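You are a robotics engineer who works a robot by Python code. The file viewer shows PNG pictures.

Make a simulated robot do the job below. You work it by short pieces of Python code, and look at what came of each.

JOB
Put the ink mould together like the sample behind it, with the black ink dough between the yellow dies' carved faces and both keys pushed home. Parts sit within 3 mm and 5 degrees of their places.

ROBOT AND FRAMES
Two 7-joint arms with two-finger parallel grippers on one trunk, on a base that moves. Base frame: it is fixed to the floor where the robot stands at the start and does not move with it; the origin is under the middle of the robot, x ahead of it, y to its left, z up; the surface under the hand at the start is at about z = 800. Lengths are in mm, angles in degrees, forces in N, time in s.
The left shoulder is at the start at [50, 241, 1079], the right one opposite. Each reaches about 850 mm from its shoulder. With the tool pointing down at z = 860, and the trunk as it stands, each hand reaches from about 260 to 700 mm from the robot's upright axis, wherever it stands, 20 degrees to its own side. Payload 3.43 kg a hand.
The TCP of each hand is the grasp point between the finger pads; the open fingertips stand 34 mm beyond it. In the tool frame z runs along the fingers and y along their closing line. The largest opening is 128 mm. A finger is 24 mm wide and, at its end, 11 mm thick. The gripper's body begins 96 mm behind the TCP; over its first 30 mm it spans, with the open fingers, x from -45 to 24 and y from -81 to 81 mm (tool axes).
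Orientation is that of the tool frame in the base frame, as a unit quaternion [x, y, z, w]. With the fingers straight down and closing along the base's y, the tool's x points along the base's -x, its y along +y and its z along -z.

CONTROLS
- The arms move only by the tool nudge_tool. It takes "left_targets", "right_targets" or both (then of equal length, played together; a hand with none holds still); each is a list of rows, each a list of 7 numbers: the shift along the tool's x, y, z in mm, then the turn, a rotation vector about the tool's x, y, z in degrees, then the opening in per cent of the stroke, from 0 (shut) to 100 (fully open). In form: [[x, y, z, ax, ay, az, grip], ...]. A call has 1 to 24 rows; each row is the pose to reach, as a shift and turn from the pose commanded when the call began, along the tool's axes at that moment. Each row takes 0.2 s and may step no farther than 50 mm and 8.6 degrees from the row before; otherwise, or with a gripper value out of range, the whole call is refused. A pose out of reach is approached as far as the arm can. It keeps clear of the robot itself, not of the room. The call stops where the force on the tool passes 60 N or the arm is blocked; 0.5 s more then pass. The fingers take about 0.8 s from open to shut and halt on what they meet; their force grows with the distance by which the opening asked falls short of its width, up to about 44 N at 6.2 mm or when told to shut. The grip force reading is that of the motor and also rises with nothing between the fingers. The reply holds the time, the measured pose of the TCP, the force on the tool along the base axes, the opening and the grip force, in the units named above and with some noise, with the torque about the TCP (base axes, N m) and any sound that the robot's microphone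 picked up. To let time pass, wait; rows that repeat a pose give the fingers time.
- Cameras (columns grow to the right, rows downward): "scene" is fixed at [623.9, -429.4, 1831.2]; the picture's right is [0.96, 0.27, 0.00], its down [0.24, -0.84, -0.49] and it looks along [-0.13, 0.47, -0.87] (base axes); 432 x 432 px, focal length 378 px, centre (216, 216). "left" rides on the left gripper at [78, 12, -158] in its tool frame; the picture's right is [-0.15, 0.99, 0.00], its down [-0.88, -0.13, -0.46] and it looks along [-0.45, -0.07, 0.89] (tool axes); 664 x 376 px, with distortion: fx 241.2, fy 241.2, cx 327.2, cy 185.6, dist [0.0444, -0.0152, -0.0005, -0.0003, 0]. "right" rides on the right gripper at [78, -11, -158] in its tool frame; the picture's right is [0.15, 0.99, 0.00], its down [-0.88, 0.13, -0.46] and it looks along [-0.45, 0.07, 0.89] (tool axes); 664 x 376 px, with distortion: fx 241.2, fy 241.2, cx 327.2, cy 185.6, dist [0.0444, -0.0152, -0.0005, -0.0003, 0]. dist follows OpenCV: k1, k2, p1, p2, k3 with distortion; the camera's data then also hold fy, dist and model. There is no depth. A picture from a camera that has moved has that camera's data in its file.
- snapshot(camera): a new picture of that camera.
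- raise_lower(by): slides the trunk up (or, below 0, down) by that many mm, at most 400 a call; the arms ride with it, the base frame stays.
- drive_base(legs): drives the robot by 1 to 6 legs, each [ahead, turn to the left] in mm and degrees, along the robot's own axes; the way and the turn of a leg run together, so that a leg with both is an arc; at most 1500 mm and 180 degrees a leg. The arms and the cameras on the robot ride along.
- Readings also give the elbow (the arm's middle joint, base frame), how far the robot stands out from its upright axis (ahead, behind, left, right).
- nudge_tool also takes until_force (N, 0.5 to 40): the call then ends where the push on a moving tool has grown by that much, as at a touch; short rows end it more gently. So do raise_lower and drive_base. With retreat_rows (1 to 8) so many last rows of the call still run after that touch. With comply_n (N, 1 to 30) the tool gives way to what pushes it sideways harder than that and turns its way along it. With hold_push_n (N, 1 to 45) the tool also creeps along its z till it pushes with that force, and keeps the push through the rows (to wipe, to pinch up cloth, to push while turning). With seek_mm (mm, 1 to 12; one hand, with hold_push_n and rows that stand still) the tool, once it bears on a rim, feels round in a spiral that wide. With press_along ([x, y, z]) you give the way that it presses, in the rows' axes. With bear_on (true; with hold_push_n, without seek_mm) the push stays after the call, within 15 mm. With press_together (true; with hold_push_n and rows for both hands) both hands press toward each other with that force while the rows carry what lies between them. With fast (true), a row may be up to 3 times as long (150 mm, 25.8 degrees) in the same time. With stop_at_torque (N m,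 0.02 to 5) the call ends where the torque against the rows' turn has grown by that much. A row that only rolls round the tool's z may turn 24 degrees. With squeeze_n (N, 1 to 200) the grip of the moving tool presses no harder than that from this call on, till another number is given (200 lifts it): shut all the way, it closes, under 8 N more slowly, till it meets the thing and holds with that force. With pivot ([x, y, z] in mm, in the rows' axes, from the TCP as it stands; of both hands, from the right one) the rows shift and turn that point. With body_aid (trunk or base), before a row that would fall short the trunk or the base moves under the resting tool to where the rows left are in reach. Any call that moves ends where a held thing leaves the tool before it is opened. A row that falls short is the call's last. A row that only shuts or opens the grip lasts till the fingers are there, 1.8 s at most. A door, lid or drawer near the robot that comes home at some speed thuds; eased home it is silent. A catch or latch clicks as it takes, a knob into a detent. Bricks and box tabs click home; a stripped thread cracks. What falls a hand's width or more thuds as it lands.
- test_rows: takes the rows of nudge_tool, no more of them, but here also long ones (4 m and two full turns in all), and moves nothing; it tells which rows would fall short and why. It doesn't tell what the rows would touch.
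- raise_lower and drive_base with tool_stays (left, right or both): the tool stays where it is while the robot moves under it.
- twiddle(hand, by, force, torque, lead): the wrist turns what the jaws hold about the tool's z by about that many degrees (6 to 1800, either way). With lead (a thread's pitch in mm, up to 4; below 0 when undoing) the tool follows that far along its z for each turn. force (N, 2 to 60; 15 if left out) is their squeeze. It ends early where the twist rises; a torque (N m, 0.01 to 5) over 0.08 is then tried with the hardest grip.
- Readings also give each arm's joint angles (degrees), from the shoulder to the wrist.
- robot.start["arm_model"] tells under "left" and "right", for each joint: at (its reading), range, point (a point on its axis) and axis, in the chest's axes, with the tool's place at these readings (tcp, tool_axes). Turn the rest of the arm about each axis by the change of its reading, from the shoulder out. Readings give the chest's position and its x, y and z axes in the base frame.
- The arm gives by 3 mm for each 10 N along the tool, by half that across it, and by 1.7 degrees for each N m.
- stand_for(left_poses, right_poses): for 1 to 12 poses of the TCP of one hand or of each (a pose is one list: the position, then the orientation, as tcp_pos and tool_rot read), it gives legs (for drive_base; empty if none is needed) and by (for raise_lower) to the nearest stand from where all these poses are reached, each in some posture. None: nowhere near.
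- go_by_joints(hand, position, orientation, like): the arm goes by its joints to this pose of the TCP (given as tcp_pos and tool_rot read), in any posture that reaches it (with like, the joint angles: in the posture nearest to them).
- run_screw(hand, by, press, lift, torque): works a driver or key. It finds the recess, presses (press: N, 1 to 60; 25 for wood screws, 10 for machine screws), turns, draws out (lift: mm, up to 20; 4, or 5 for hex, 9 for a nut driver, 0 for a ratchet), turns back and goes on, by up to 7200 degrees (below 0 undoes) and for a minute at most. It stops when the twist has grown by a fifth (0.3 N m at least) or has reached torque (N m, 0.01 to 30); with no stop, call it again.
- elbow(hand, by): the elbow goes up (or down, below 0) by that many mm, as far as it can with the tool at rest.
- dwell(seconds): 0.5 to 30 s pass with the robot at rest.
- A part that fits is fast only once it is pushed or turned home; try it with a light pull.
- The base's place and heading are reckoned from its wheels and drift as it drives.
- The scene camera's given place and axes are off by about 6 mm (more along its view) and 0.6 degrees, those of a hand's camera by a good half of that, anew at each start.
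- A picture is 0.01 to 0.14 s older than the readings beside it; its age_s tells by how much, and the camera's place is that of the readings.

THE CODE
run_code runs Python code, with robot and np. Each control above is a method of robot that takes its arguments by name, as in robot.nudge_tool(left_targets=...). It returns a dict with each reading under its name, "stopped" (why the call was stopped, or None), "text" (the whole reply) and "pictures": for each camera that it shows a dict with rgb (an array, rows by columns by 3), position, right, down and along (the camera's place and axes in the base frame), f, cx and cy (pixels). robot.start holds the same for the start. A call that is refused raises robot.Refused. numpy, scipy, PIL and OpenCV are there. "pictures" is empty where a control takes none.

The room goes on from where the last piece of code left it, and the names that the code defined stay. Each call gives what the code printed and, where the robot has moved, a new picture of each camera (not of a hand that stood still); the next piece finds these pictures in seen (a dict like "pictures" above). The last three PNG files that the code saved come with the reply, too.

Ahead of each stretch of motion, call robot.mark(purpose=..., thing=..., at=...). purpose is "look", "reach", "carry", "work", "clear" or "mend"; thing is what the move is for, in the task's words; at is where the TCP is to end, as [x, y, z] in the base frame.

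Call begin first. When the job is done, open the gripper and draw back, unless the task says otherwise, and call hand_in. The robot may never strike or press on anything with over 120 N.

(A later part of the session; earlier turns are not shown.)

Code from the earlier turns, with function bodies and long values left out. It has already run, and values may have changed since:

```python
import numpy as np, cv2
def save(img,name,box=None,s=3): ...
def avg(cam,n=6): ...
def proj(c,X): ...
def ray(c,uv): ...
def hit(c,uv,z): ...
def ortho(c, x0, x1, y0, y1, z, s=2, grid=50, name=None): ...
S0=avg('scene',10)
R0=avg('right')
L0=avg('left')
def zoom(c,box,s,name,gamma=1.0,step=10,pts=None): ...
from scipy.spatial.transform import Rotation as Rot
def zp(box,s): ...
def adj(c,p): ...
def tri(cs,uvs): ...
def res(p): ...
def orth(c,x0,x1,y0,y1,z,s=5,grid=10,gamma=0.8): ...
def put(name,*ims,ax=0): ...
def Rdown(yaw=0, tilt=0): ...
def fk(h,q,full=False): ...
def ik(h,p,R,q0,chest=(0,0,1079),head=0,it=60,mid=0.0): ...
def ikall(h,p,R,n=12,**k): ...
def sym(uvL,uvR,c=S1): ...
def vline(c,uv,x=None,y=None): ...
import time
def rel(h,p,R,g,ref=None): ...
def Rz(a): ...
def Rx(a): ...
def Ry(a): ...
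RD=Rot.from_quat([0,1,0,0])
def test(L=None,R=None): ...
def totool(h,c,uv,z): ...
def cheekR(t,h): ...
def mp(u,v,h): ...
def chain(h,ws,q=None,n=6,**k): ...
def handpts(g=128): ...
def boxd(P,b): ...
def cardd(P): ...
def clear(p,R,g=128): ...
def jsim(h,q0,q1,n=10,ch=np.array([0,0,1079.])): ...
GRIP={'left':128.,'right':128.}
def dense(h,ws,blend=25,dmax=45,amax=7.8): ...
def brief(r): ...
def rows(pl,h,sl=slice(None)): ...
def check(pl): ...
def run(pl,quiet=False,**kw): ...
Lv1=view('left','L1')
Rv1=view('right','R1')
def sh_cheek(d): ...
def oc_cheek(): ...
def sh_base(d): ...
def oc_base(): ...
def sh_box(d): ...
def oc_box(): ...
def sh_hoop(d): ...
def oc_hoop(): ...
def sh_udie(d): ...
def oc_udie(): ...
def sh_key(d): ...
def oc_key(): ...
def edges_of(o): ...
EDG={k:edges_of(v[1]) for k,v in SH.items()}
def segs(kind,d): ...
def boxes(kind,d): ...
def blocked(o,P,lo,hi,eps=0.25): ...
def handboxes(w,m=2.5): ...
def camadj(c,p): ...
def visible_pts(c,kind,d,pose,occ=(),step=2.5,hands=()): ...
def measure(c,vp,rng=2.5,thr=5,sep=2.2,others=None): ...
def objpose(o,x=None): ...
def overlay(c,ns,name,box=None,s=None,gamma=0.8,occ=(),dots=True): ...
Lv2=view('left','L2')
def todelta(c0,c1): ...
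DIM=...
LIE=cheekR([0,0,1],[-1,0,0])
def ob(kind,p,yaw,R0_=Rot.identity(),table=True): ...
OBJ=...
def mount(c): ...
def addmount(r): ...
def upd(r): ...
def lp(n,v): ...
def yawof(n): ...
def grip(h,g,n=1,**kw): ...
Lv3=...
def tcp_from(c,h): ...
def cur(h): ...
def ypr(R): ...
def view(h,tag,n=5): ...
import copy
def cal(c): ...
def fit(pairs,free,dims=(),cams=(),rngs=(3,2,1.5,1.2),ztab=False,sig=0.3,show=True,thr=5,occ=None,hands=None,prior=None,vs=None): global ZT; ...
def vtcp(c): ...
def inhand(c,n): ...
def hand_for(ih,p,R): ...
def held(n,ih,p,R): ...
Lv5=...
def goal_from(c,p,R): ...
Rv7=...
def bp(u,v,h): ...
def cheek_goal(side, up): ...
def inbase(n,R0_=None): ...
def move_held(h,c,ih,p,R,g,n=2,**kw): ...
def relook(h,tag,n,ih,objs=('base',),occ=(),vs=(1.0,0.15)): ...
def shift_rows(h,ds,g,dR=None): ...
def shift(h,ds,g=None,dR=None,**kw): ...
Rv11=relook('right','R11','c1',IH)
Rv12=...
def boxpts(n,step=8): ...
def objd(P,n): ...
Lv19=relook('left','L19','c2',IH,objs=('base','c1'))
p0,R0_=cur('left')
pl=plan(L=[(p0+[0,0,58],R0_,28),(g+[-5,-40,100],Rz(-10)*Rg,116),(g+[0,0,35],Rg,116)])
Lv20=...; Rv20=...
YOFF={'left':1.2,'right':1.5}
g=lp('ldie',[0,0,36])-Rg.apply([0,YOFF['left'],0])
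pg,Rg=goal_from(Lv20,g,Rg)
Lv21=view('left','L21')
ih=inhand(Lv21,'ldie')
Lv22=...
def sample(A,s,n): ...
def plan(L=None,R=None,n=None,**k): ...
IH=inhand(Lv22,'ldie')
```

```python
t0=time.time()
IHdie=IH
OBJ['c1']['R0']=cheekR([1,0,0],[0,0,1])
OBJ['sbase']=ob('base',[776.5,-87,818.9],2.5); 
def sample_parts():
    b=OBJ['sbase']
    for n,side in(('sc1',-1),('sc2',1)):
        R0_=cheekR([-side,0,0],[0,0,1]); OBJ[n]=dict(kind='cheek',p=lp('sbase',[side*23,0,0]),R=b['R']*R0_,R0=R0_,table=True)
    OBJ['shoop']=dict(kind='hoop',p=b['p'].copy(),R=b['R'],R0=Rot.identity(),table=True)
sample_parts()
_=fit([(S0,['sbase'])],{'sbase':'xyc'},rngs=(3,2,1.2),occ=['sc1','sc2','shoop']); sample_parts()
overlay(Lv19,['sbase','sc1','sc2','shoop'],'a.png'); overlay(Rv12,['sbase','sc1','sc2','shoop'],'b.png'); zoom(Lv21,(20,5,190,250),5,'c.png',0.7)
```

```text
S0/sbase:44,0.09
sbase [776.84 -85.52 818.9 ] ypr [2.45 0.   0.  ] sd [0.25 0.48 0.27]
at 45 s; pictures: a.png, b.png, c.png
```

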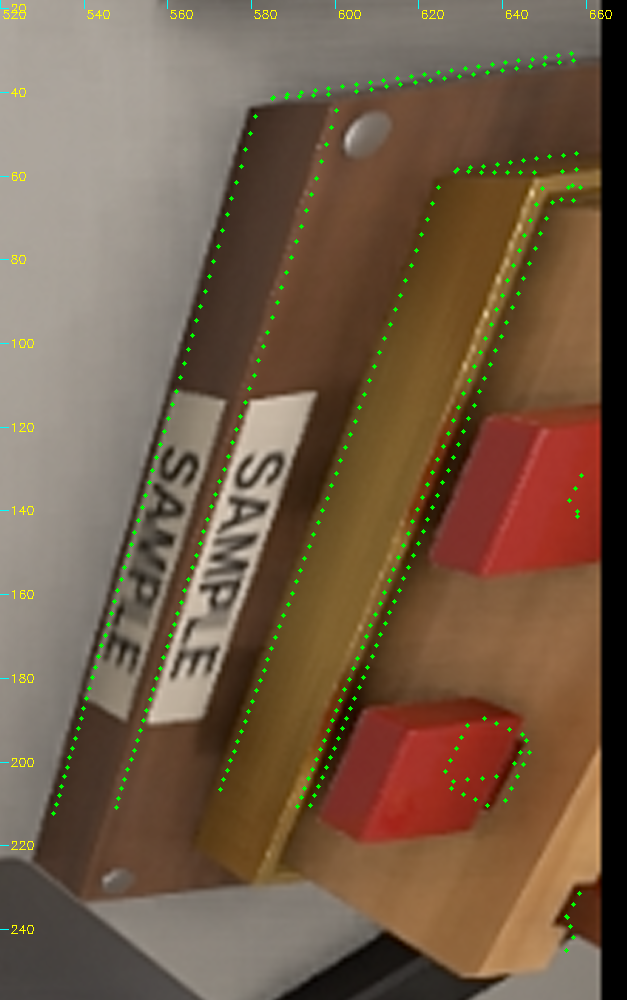

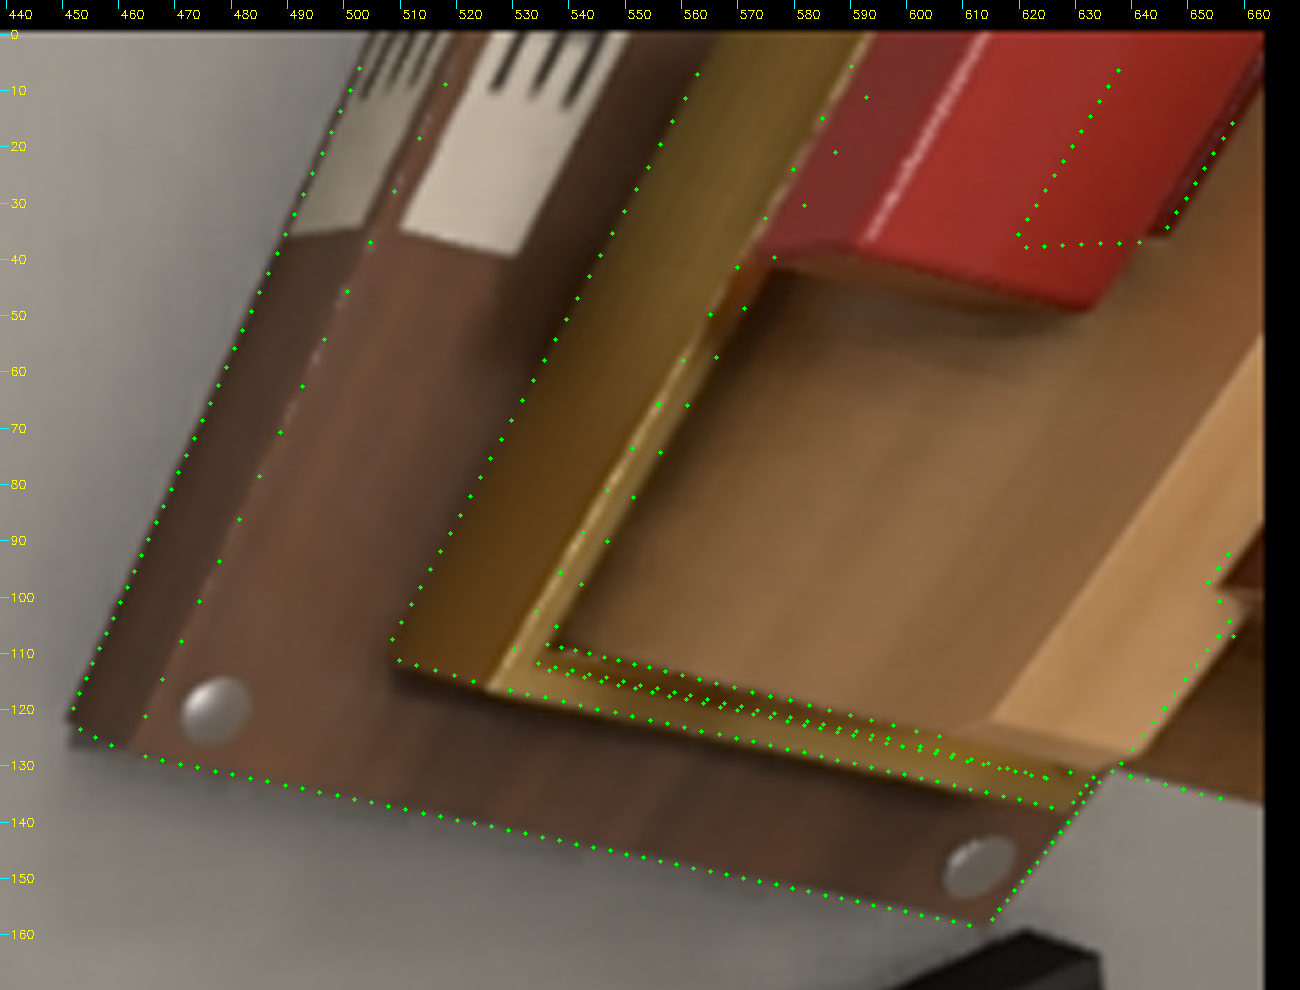

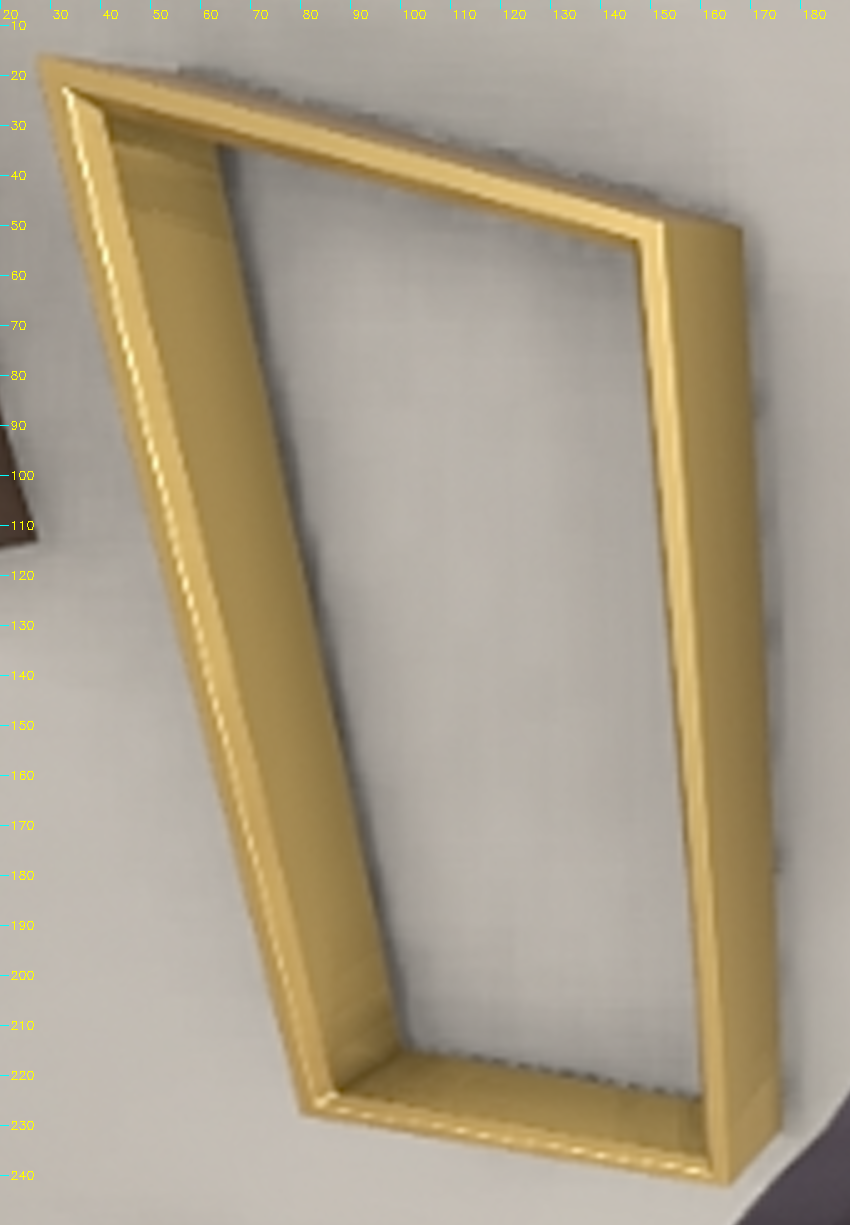

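```python
t0=time.time()
E=EDG['hoop']; EDG['hoop']=E[np.array([any(A[k] in(0,3) and A[k]==B[k] for k in(0,1)) for A,B in E])]
DIM['hoop'].update(a=35.7,b=80.9,ai=31,bi=76,H=18)
for c in (Lv21,Lv22): c['dv']=np.zeros(6)
OBJ['ldie_h']=copy.deepcopy(OBJ['ldie'])
OBJ['ldie']=copy.deepcopy(OBJ['ldie_0'])
a0=['base','c1_0','c2_0','hoop','e1','e2','ldie']; a1=['base','c2_0','hoop','e1','e2','ldie']; a2=['base','c1','hoop','e1','e2','ldie']; a3=a2+['c2']
OBJ['c2_0']['R0']=LIE
PRS=[(c,a0) for c in (S0,L0,R0,Lv1,Rv1,Lv2,Lv3)]+[(Lv5,a1+['c1_h']),(Rv7,a1+['c1_7']),(Rv12,['c2_0']),(Rv11,['base','c1','hoop','c2_0']),(Lv19,a3),(Lv20,a3),(Rv20,a3),(Lv21,a3)]
FR={n:'xyc' for n in ['hoop','e1','e2','ldie','c1','c2']}; FR.update(base='xyzc',c1_0='xyzc',c2_0='xyzc',c1_h='xyzabc',c1_7='xyzabc',c1='xyzc',c2='xyzc')
dm=[(k,a) for k in('cheek','base','end','ldie') for a in DIM[k]]+[('hoop',a) for a in 'abH']
_=fit(PRS,FR,dims=dm,cams=['scene','left','right'],ztab=True,rngs=(2,1.3,1.2),vs=(0.8,0.12))
print(inbase('c1'),inbase('c2'),time.time()-t0)
```

```text
S0/base:59,0.13 S0/c1_0:35,0.11 S0/c2_0:58,0.06 S0/hoop:73,0.18 S0/e1:8,0.10 S0/e2:8,0.10 S0/ldie:10,0.08 L0/base:173,0.07 L0/c1_0:136,0.08 L0/c2_0:65,0.08 L0/hoop:63,0.21 L0/e1:24,0.22 L0/e2:21,0.10 L0/ldie:5,0.10 R0/base:134,0.07 R0/c1_0:93,0.10 R0/c2_0:28,0.17 R0/hoop:59,0.19 R0/e1:54,0.15 R0/e2:32,0.09 R0/ldie:3,0.09 L1/base:15,0.11 L1/c1_0:94,0.07 L1/hoop:55,0.10 L1/e1:26,0.13 L1/e2:69,0.08 L1/ldie:4,0.20 R1/base:217,0.08 R1/c1_0:90,0.08 R1/c2_0:3,0.20 R1/hoop:66,0.20 R1/e1:46,0.16 R1/e2:32,0.20 R1/ldie:48,0.06 L2/base:14,0.06 L2/c1_0:203,0.07 L2/hoop:128,0.08 L2/ldie:101,0.09 L3/c1_0:291,0.07 L3/hoop:140,0.09 L3/ldie:123,0.07 L5/base:133,0.08 L5/c2_0:1,0.68 L5/hoop:78,0.16 L5/c1_h:264,0.07 R7/base:456,0.08 R7/hoop:93,0.10 R7/e1:53,0.16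 R7/e2:34,0.17 R7/ldie:46,0.17 R7/c1_7:63,0.09 R12/c2_0:284,0.07 R11/base:231,0.08 R11/c1:73,0.18 R11/hoop:47,0.20 R11/c2_0:89,0.10 L19/base:181,0.18 L19/c1:90,0.07 L19/c2:72,0.09 L20/base:103,0.08 L20/hoop:226,0.14 L20/e1:174,0.12 L20/e2:42,0.21 L20/ldie:142,0.11 R20/base:123,0.08 R20/c1:51,0.07 R20/hoop:112,0.19 R20/e1:29,0.17 R20/e2:3,0.12 R20/ldie:31,0.17 R20/c2:51,0.21 L21/base:54,0.43 L21/hoop:261,0.27 L21/e1:192,0.17 L21/e2:19,0.18 L21/ldie:162,0.18
hoop [527.09 109.59 799.77] ypr [92.28  0.    0.  ] sd [0.32 0.32 0.06]
e1 [386.51 366.27 799.77] ypr [-35.7   0.    0. ] sd [0.41 0.44 0.07]
e2 [518.49 389.61 799.77] ypr [-75.56   0.     0.  ] sd [0.45 0.47 0.15]
ldie [493.81 274.45 799.77] ypr [-65.21   0.     0.  ] sd [0.37 0.37 0.06]
c1 [442.32 -61.19 817.8 ] ypr [2.45 0.   0.  ] sd [0.29 0.34 0.63 0.07]
c2 [487.84 -59.37 818.08] ypr [2.5 0.  0. ] sd [0.31 0.35 0.68 0.07]
base [464.87 -60.23 817.35] ypr [2.37 0.   0.  ] sd [0.3  0.33 0.07 0.06]
c1_0 [401.58 220.63 806.67] ypr [3.2 0.  0. ] sd [0.32 0.33 0.11 0.06]
c2_0 [ 658.1  -192.65  806.83] ypr [4.67 0.   0.  ] sd [0.46 0.48 0.23 0.1 ]
c1_h [451.67  40.58 937.27] ypr [-0.1  -0.12  0.11] sd [0.33 0.36 0.63 0.22 0.11 0.11]
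c1_7 [451.54  38.52 939.92] ypr [-0.31 -0.04 -0.82] sd [0.73 1.54 1.55 0.18 0.42 0.51]
base {'W': 59.86, 's1': 30.44, 's0': 15.55, 'L': 96.88, 'sl': 30.51, 'H': 17.3}
cheek {'L': 74.92, 'g1': 60.81, 'g0': 49.77, 'k1': 38.37, 'T': 29.91, 'k0': 21.53, 't': 6.58, 'gd': 4.06, 'Th': 12.08, 'h0': 37.75, 'h1': 49.09, 'H': 59.71}
end {'a': 36.32, 'b': 19.23, 'H': 9.71}
hoop {'a': 35.56, 'ai': 31.0, 'b': 80.68, 'bi': 76.0, 'H': 17.5}
ldie {'a': 49.27, 'b': 15.1, 'H': 8.82}
scene [-4.    0.8   5.5  -0.55  0.59  0.27] sd [3.5  2.66 1.68 0.13 0.17 0.11]
left [-1.31  2.1  -0.5   0.09  0.04 -0.05] sd [0.4  0.49 0.61 0.05 0.05 0.06]
right [ 0.68  1.12  5.58 -0.2   0.41 -0.22] sd [0.41 0.53 0.63 0.06 0.06 0.07]
  L0 tcp shift [ 0.85 -1.09  0.89] turn [ 0.1  -0.15  0.08]
  R0 tcp shift [ 0.2   0.16 -0.47] turn [ 0.05  0.07 -0.02]
  L1 tcp shift [-1.17  0.58  0.85] turn [ 0.06 -0.16  0.14]
  R1 tcp shift [ 0.88  0.34 -0.01] turn [ 0.01 -0.13  0.05]
  L2 tcp shift [0.39 0.34 0.92] turn [-0.02  0.04 -0.03]
  L3 tcp shift [-0.01 -0.94 -0.51] turn [-0.1  -0.05  0.04]
  L5 tcp shift [ 0.04 -0.59 -0.84] turn [ 0.08 -0.1   0.06]
  R7 tcp shift [-0.81 -1.11  0.33] turn [ 0.06 -0.19 -0.07]
  R12 tcp shift [-0.06  0.31  0.49] turn [0.03 0.09 0.  ]
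  R11 tcp shift [ 1.13 -0.45 -1.26] turn [ 0.11 -0.03 -0.08]
  L19 tcp shift [-0.96  0.3   0.07] turn [ 0.2  -0.   -0.07]
  L20 tcp shift [-0.45  0.1  -0.42] turn [ 0.02  0.03 -0.04]
  R20 tcp shift [0.28 0.44 0.76] turn [ 0.02  0.04 -0.05]
  L21 tcp shift [-0.2   1.63 -0.71] turn [-0.45  0.08 -0.08]
table 799.772654343734
(array([-22.57,  -0.03,   0.45]), array([0.08, 0.  , 0.  ])) (array([22.98, -0.09,  0.74]), array([0.13, 0.  , 0.  ])) 150.28469800949097
at 45 s; pictures: none, as the robot has not moved
```

```python
DIM['cheek']['t']=6.9; DIM['base']['H']=17.5
OBJ['ldie_0']=copy.deepcopy(OBJ['ldie']); ih21=inhand(Lv21,'ldie'); print(ih21[0])
Lv22['dv']=Lv21['dv'].copy()
held('ldie',(np.array([-1.2,1.0,ih21[0][2]]),IHdie[1]),*vtcp(Lv22))
_=fit([(Lv22,['ldie'])],{'ldie':'xyc'},rngs=(1.3,1.2)); IH=inhand(Lv22,'ldie')
# along its length the die is centred between the pads: read that from the picture
cc=cal(Lv22); z9=zp((257,122),9)
o=OBJ['ldie']; zt=lp('ldie',[0,0,DIM['ldie']['H']])[2]
print('border',[o['R'].inv().apply(hit(cc,z9(*p),zt)-o['p']) for p in [(175,327),(1143,196),(1154,421),(229,548)]])
print(IH[0],IH[1].as_matrix().round(4).tolist())
zoom(Lv21,(430,0,590,125),8,'a.png',0.7); zoom(Lv20,(410,0,540,115),8,'b.png',0.7); zoom(Lv1,(440,95,505,160),12,'c.png',0.7)
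```

```text
[-1.63  1.62 37.47]
L22/ldie:126,0.17
ldie [489.48 287.82 800.31] ypr [-65.56  -0.73  -0.07] sd [3.18 6.91 0.06]
border [array([ 55.25, -13.07,   8.1 ]), array([-33.07, -12.99,   9.22]), array([-33.3 ,   8.92,   9.25]), array([55.51,  9.77,  8.12])]
[-0.56 13.91 37.37] [[0.0011, -1.0, 0.001], [-1.0, -0.0011, 0.0043], [-0.0043, -0.001, -1.0]]
at 45 s; pictures: a.png, b.png, c.png
```

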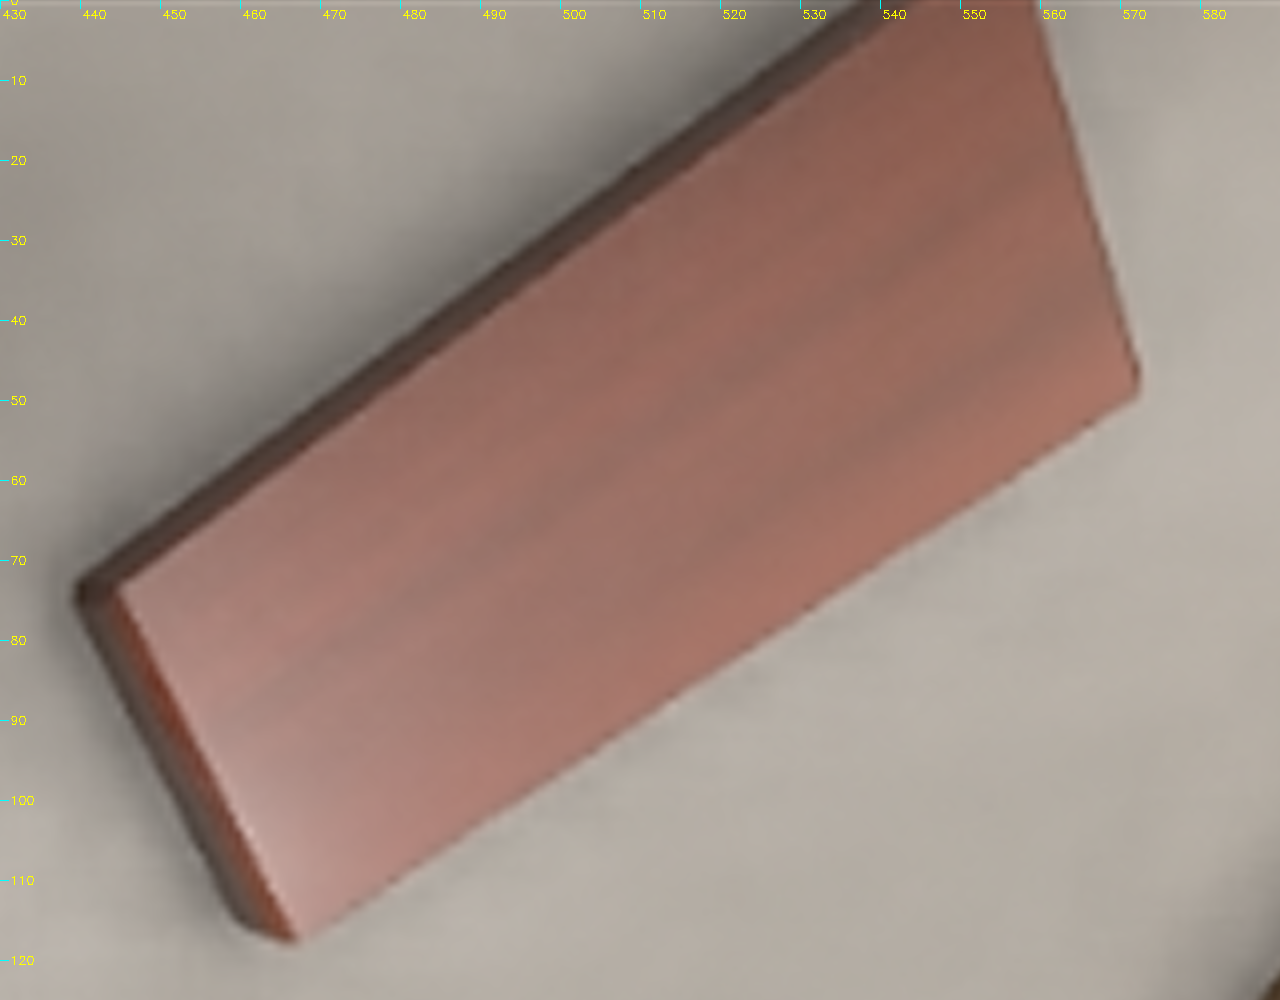

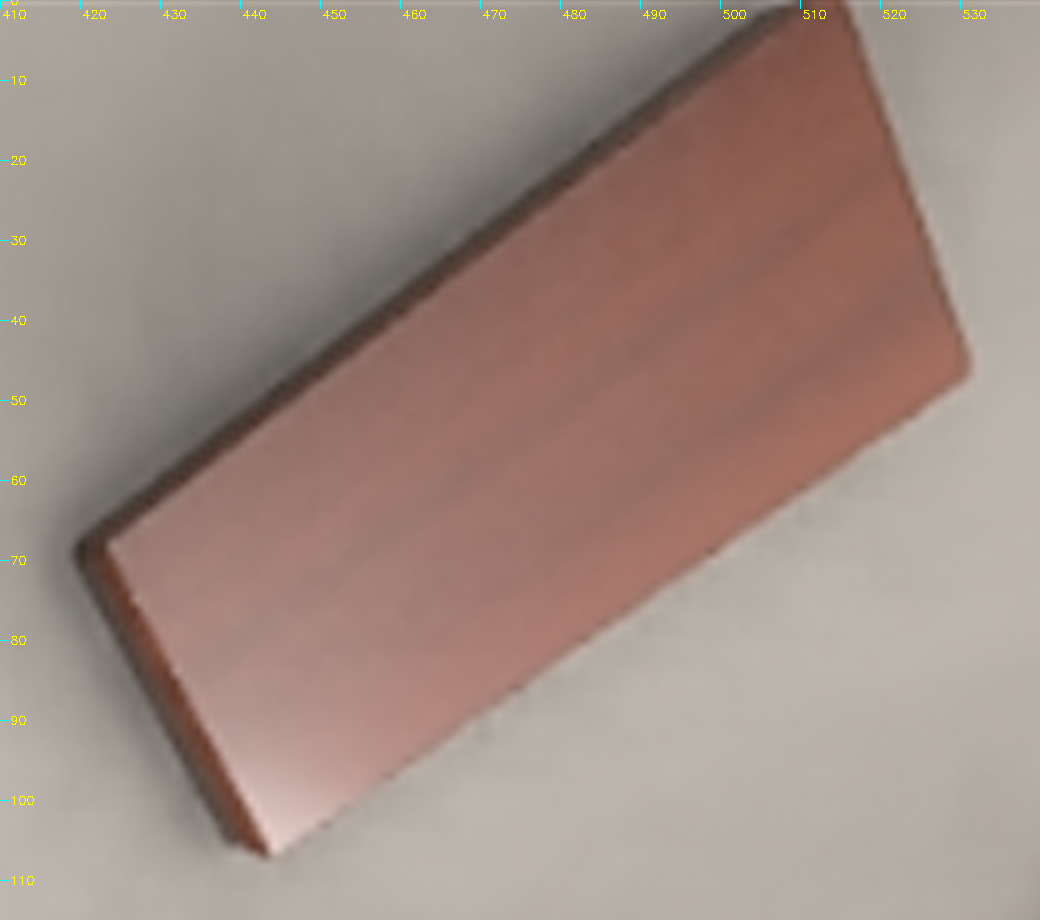

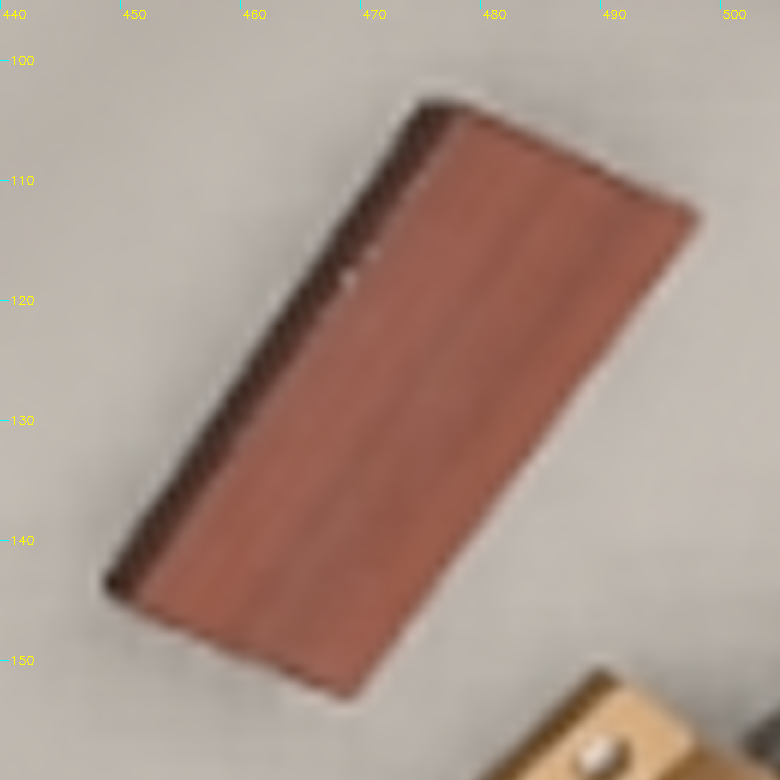

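```python
z9=zp((255,125),9); Bd=np.array([o['R'].inv().apply(hit(cc,z9(*p),zt)-o['p']) for p in [(175,327),(1143,196),(1154,421),(229,548)]]); print(Bd.mean(0))
OBJ['ldie']['p']=lp('ldie',[Bd.mean(0)[0],0,0]); IH=inhand(Lv22,'ldie'); print(IH[0])
def part_goal(u,v,h,yaw): return bp(u,v,h),OBJ['base']['R']*Rz(yaw)
pg,Rg=hand_for(IH,*part_goal(0,0,68,-90)); print(pg,ypr(Rg))
p0,R0_=cur('left')
pl=plan(L=[(p0+[0,-5,70],R0_,85),(pg+[0,110,25],Rg,85),(pg+[0,20,12],Rg,85),(pg,Rg,85)])
for w in pl['left']:
    P=(w[1]*IH[1]).apply(boxpts('ldie'))+w[0]+w[1].apply(IH[0]); B=np.r_[P,w[1].apply(handpts(98))+w[0]]; print(np.round(w[0]),round(objd(B,'c1')),round(objd(B,'c2')),round(objd(B,'hoop')))
if check(pl):
    robot.mark(purpose='carry',thing='lower yellow die, between the side boards',at=[float(v) for v in pg-[0,0,68]])
    r=run(pl)
    OBJ['ldie']['R0']=Rz(-90)
    Lv23=relook('left','L23','ldie',IH,objs=('base','c1','c2'))
    Rv23=view('right','R23')
    _=fit([(Rv23,['base','c1','c2'])],{},vs=(1.0,0.2),rngs=(3,2,1.2),occ=['ldie'])
    overlay(Lv23,['ldie','base','c1','c2'],'a.png'); overlay(Rv23,['ldie','base','c1','c2'],'b.png')
```

```text
[13.12  0.6   8.65]
[-0.55  0.79 37.31]
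[464.4  -61.2  922.65] [2.43 0.06 0.25]
[495. 272. 865.] 203 191 69
[494. 261. 907.] 197 186 80
[488. 218. 918.] 152 142 67
[482. 174. 925.] 108 98 71
[476. 131. 933.] 66 58 78
[470.  87. 941.] 36 32 86
[465.  43. 946.] 32 31 91
[464.  -2. 940.] 26 25 89
[464. -37. 934.] 19 19 96
[464. -55. 926.] 11 11 100
[464. -61. 923.] 8 8 102
left 11 rows; nearest ('panel', 51) lowest 831
every row is in reach
t 48.1 stopped: None
  left [462.9, -63.2, 918.8] ypr [ 2.75 -0.13  0.68] F [0.1, -0.2, -0.7] M [0.03, 0.02, 0.02] w 97.4 gf 44.3 q [101.  -2. -92.  71. 101. -92.  75.]
  right [468.8, -266.7, 998.2] ypr [-179.87   -0.32  -45.03] F [0.4, -0.1, 0.3] M [0.02, 0.0, 0.0] w 111.5 gf 0.1 q [ 91.  66. -76.  87. -49.  87.  25.]
  ["left joints allow a turn about the tool's z of: [240.0, -100.0]", 'chest position: [0.0, -0.1, 1083.3]']
L23/base:72,0.20 L23/c1:143,0.16
  L23 tcp shift [ 0.9  -0.95 -0.8 ] turn [0.33 0.18 0.01]
-> ldie in base [-0.5  -3.49 64.74] [0.16 0.04 0.7 ]
R23/base:105,0.12 R23/c1:33,0.21 R23/c2:50,0.13
  R23 tcp shift [ 0.45 -0.04  0.2 ] turn [0.13 0.06 0.24]
at 48 s; pictures: scene, left, a.png, b.png
```

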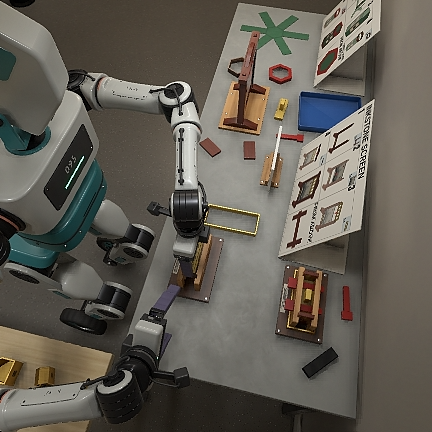

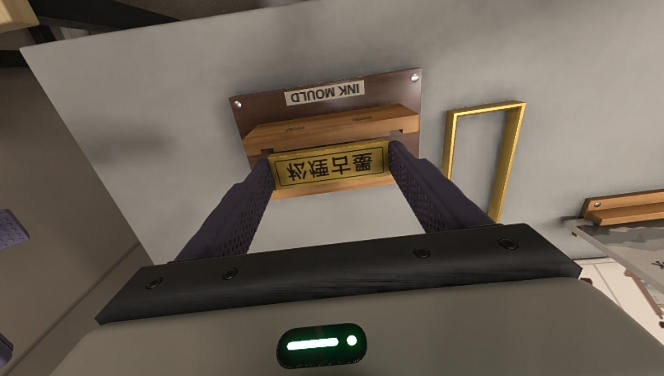

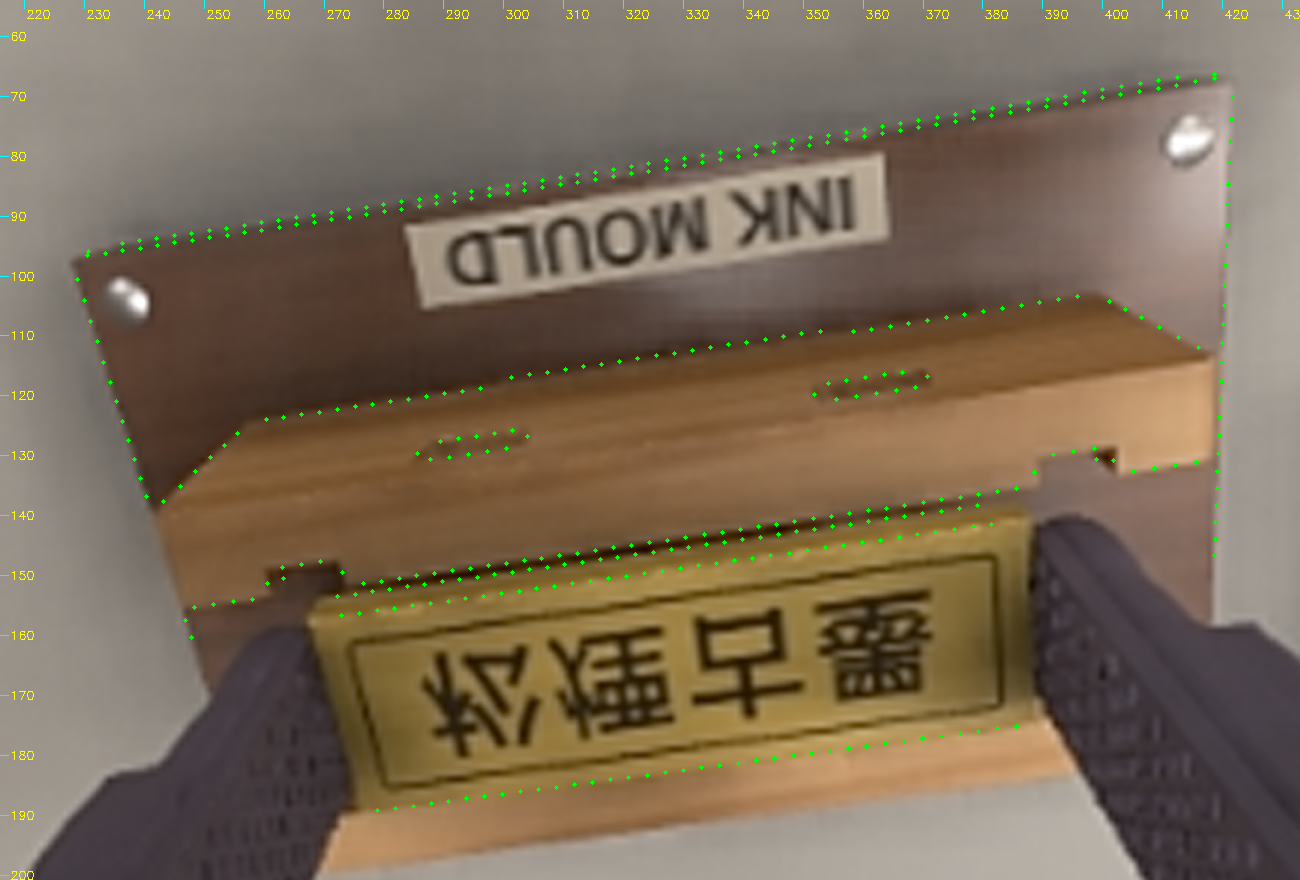

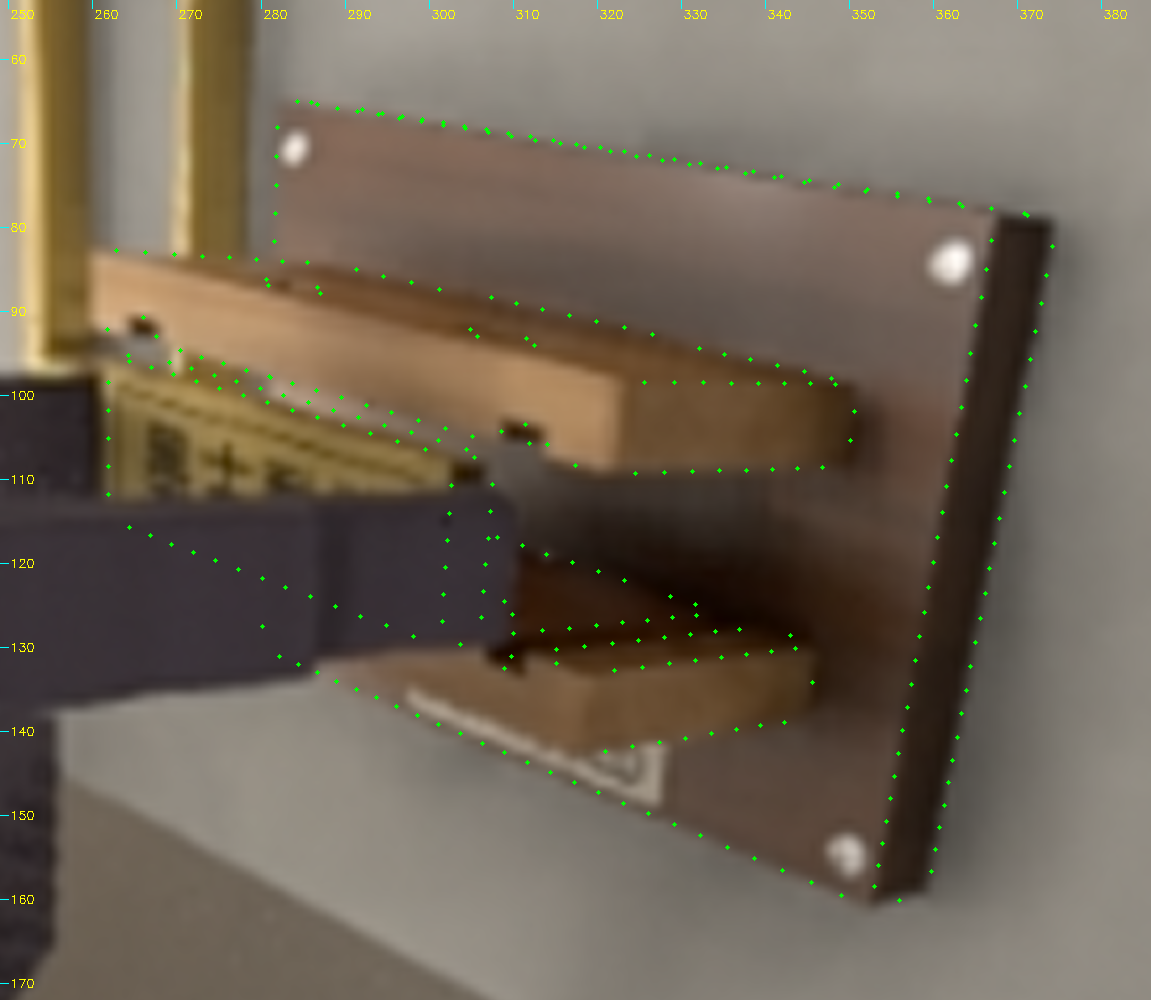

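```python
def put_rows(h,c,ih,goals,g):
    out=[]
    for p,R in goals:
        ph,Rh=hand_for(ih,p,R); out.append(rel(h,*goal_from(c,ph,Rh),g))
    return out
def nudge(h,rw,**kw):
    r=upd(robot.nudge_tool(**{h+'_targets':rw},**kw)); GRIP[h]=rw[-1][6]*1.28; brief(r); return r
r=nudge('left',put_rows('left',Lv23,IH,[part_goal(0.2,0,z,-89.9) for z in (63.5,61,57,52,46,40,34,28,22,16,10)],85),until_force=5)
Lv24=relook('left','L24','ldie',IH,objs=('base','c1','c2'))
overlay(Lv24,['ldie','base','c1','c2'],'a.png')
```

```text
t 50.9 stopped: None
  left [462.8, -58.9, 862.8] ypr [ 2.63  0.12 -0.23] F [1.0, -0.3, -0.9] M [0.0, -0.03, 0.03] w 97.4 gf 43.8 q [ 96.   0. -94.  74.  97. -87.  76.]
  right [468.8, -266.7, 998.3] ypr [-179.87   -0.32  -45.03] F [-0.2, -0.1, -0.3] M [-0.02, -0.01, -0.01] w 111.5 gf 0.1 q [ 91.  66. -76.  87. -49.  87.  25.]
  ["left joints allow a turn about the tool's z of: [240.0, -100.0]", 'chest position: [0.0, -0.0, 1083.2]']
L24/base:66,0.30 L24/c1:198,0.18 L24/c2:82,0.28
  L24 tcp shift [-0.13 -1.03 -1.09] turn [ 0.08  0.7  -0.11]
-> ldie in base [-0.45  1.31  7.69] [ 0.12  0.77 -0.25]
at 51 s; pictures: scene, left, a.png
```

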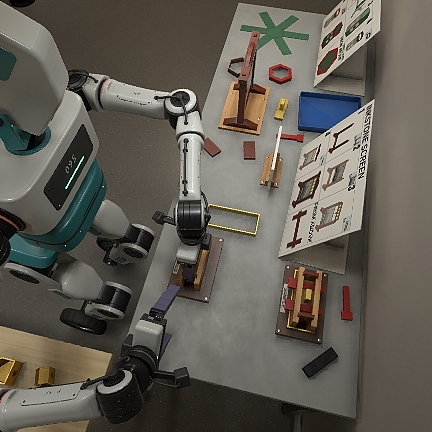

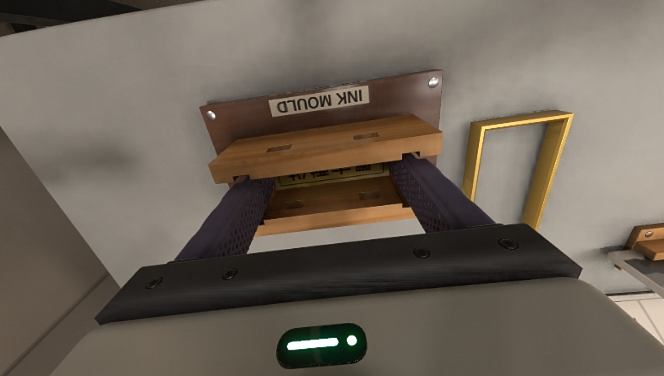

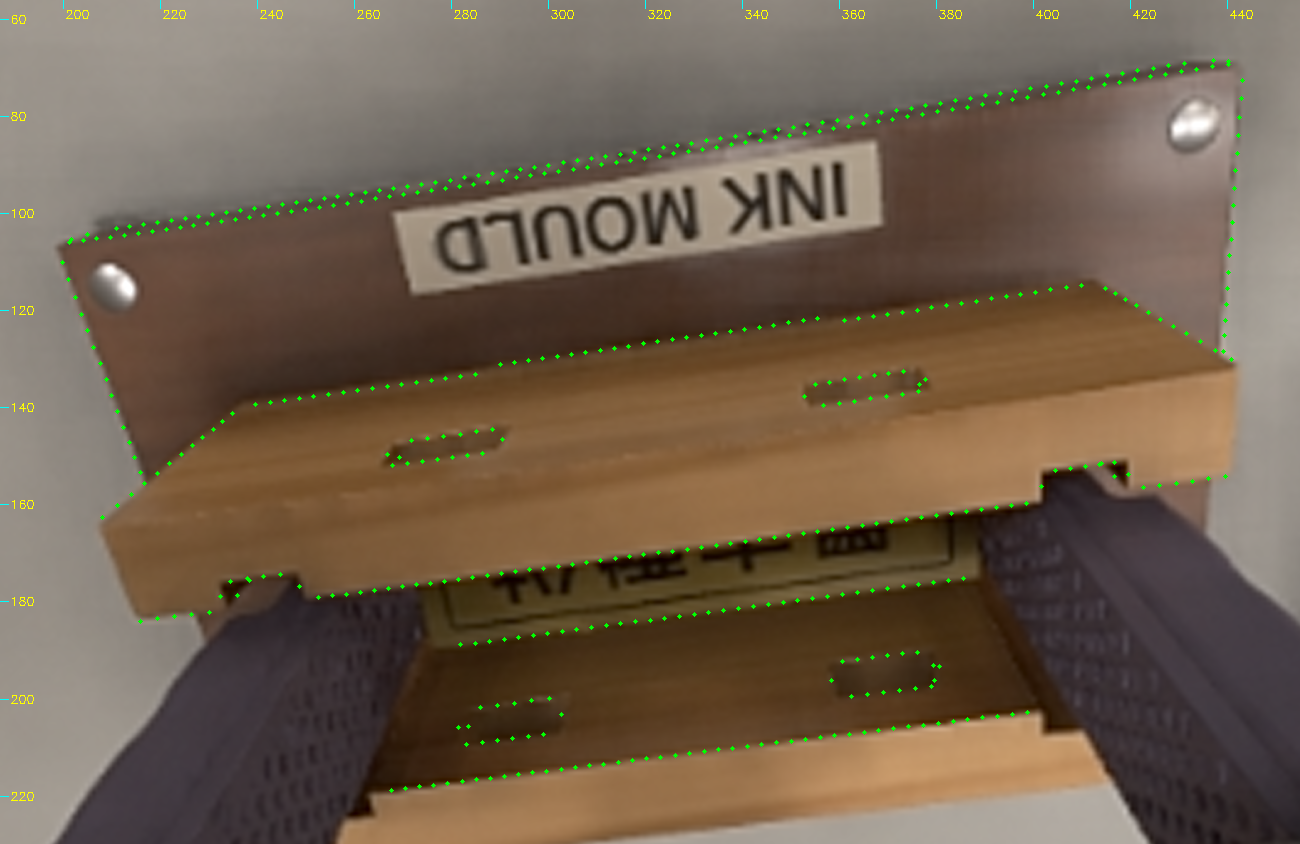

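```python
r=shift('left',[[.4,-1.2,-2],[.4,-1.2,-5],[.4,-1.2,-8],[.4,-1.2,-11]],until_force=3)
Lv25=relook('left','L25','ldie',IH,objs=('base','c1','c2'),vs=(1.5,0.08))
```

```text
t 52.5 stopped: stopped in row 4 (left hand): the force on the tool changed by as much as was asked; the commanded pose now lies on the row's line, as far along as the tool got
  left [463.4, -59.8, 854.5] ypr [ 2.64  0.12 -0.11] F [0.0, 0.0, 0.8] M [0.09, 0.01, 0.0] w 97.4 gf 44.0 q [ 95.   0. -95.  74.  96. -87.  76.]
  right [468.6, -266.7, 998.3] ypr [-179.87   -0.32  -45.03] F [-0.6, 0.2, 0.5] M [0.0, -0.01, 0.01] w 111.5 gf 0.0 q [ 91.  66. -76.  87. -49.  87.  25.]
  ["left joints allow a turn about the tool's z of: [240.0, -100.0]", 'chest position: [-0.1, -0.0, 1083.2]', "stopped in row 4 (left hand): the force on the tool changed by as much as was asked; the commanded pose now lies on the row's line, as far along as the tool got"]
L25/base:67,0.44 L25/c1:188,0.27 L25/c2:89,0.31
  L25 tcp shift [ 1.03 -0.03  0.82] turn [ 0.06  0.35 -0.02]
-> ldie in base [-0.39  0.48 -0.69] [ 0.11  0.56 -0.21]
at 53 s; pictures: scene, left
```

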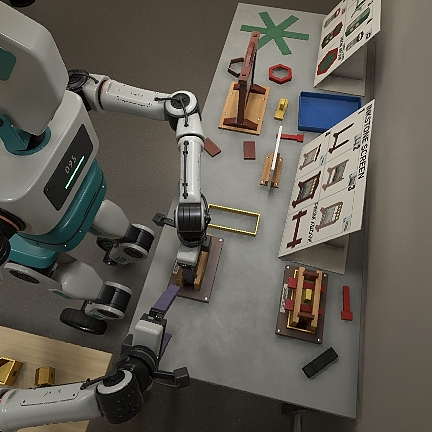

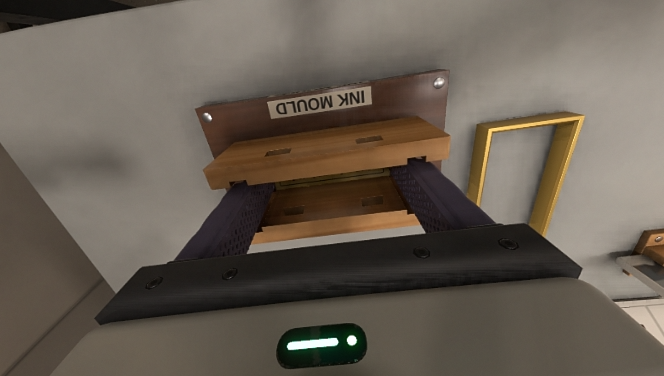

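```python
robot.mark(purpose='clear',thing='lower yellow die',at=[float(v) for v in cur('left')[0]])
r=grip('left',108)
OBJ['ldie']['p'],OBJ['ldie']['R']=part_goal(0,0.4,0,-90)
Rg=Rz(yawof('hoop')-90)*RD; g=lp('hoop',[0,0,38])-Rg.apply([0,1.0,0]); print(g,ypr(Rg))
p0,R0_=cur('left')
pl=plan(L=[(p0+[0,0,88],R0_,108),(g+[0,0,100],Rg,94),(g+[0,0,30],Rg,94)],blend=20,dmax=36)
for w in pl['left']:
    B=w[1].apply(handpts(w[2]))+w[0]; print(np.round(w[0],1),round(w[2]),'cheeks',round(objd(B,'c1')),round(objd(B,'c2')))
ok=check(pl)
```

```text
t 53.3 stopped: None
  left [463.4, -59.8, 854.5] ypr [ 2.64  0.12 -0.11] F [0.2, -0.3, 0.3] M [0.01, 0.02, 0.0] w 108.7 gf 0.0 q [ 95.   0. -95.  74.  96. -87.  76.]
  right [468.7, -266.7, 998.4] ypr [-179.87   -0.32  -45.03] F [0.7, 0.4, 0.4] M [-0.02, 0.01, 0.03] w 111.5 gf 0.0 q [ 91.  66. -76.  87. -49.  87.  25.]
  ["left joints allow a turn about the tool's z of: [240.0, -100.0]", 'chest position: [-0.1, -0.0, 1083.2]']
[527.13 108.59 837.77] [2.28 0.   0.  ]
[463.2 -60.6 872.9] 108 cheeks 2 6
[463.2 -60.6 905.8] 108 cheeks 2 6
[464.4 -57.6 937.9] 108 cheeks 27 26
[475.8 -27.4 940.5] 105 cheeks 33 29
[487.4   3.4 939.9] 103 cheeks 40 28
[499.   34.1 939.3] 100 cheeks 50 28
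[510.6  64.9 938.6] 98 cheeks 61 28
[522.2  95.6 937.9] 95 cheeks 75 40
[527.1 108.6 913.8] 94 cheeks 80 43
[527.1 108.6 887.5] 94 cheeks 80 42
[527.1 108.6 872.7] 94 cheeks 79 41
[527.1 108.6 867.8] 94 cheeks 79 41
left 12 rows; nearest ('panel', 66) lowest 834
every row is in reach
at 53 s; pictures: scene, left
```

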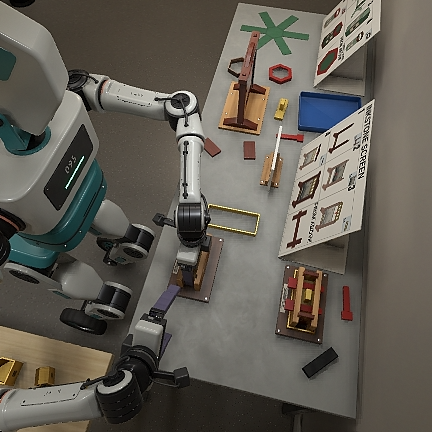

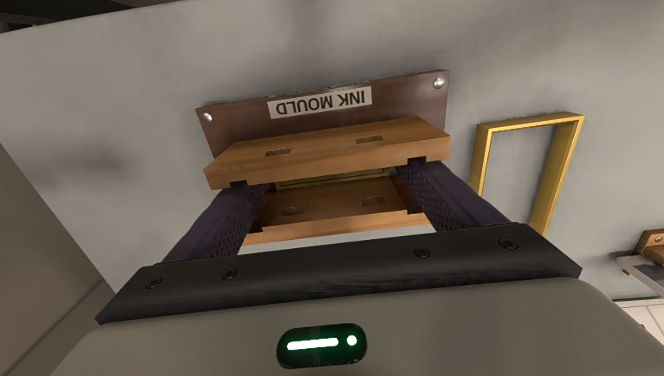

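```python
g[2]=840.5
pl=plan(L=[(p0+[0,0,88],R0_,108),(g+[0,0,97],Rg,94),(g,Rg,94)],blend=20,dmax=36)
robot.mark(purpose='reach',thing='hoop of the ink mould',at=[float(v) for v in g])
r=run(pl)
Lv26=view('left','L26'); Rv26=view('right','R26')
_=fit([(Lv26,['hoop','base','c1','c2','e1','e2'])],{},vs=(1.2,0.12),rngs=(3,2,1.2),occ=['ldie']); ih=inhand(Lv26,'hoop'); print(ih[0],ih[1].as_matrix().round(4).tolist())
_=fit([(Rv26,['base','c1','c2'])],{},vs=(1.0,0.2),rngs=(3,2,1.2),occ=['ldie'])
overlay(Lv26,['hoop','base','c1','c2'],'a.png'); overlay(Rv26,['ldie','base','c1','c2'],'b.png',gamma=0.5)
```

```text
t 56.3 stopped: None
  left [528.3, 109.0, 843.1] ypr [ 2.06 -0.34 -0.46] F [0.0, -1.0, 0.2] M [-0.03, 0.0, 0.03] w 94.2 gf 0.1 q [ 93.  24. -95.  80.  93. -86.  58.]
  right [468.7, -266.7, 998.5] ypr [-179.87   -0.32  -45.03] F [0.5, 1.3, 0.1] M [0.0, 0.0, -0.04] w 111.5 gf 0.1 q [ 91.  66. -76.  87. -49.  87.  26.]
  ["left joints allow a turn about the tool's z of: [230.0, -110.0]", 'chest position: [0.5, -0.7, 1080.4]']
L26/hoop:183,0.16 L26/base:286,0.10 L26/c1:30,0.38 L26/c2:168,0.17 L26/e2:59,0.16
  L26 tcp shift [-0.13 -0.15  0.38] turn [ 0.06 -0.28  0.09]
[ 1.06  1.62 42.91] [[0.0052, 0.9999, -0.009], [1.0, -0.0053, -0.0066], [-0.0066, -0.009, -0.9999]]
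R26/base:114,0.09 R26/c1:48,0.31 R26/c2:47,0.16
  R26 tcp shift [ 0.45  0.16 -0.76] turn [0.21 0.12 0.18]
at 56 s; pictures: scene, left, a.png, b.png
```

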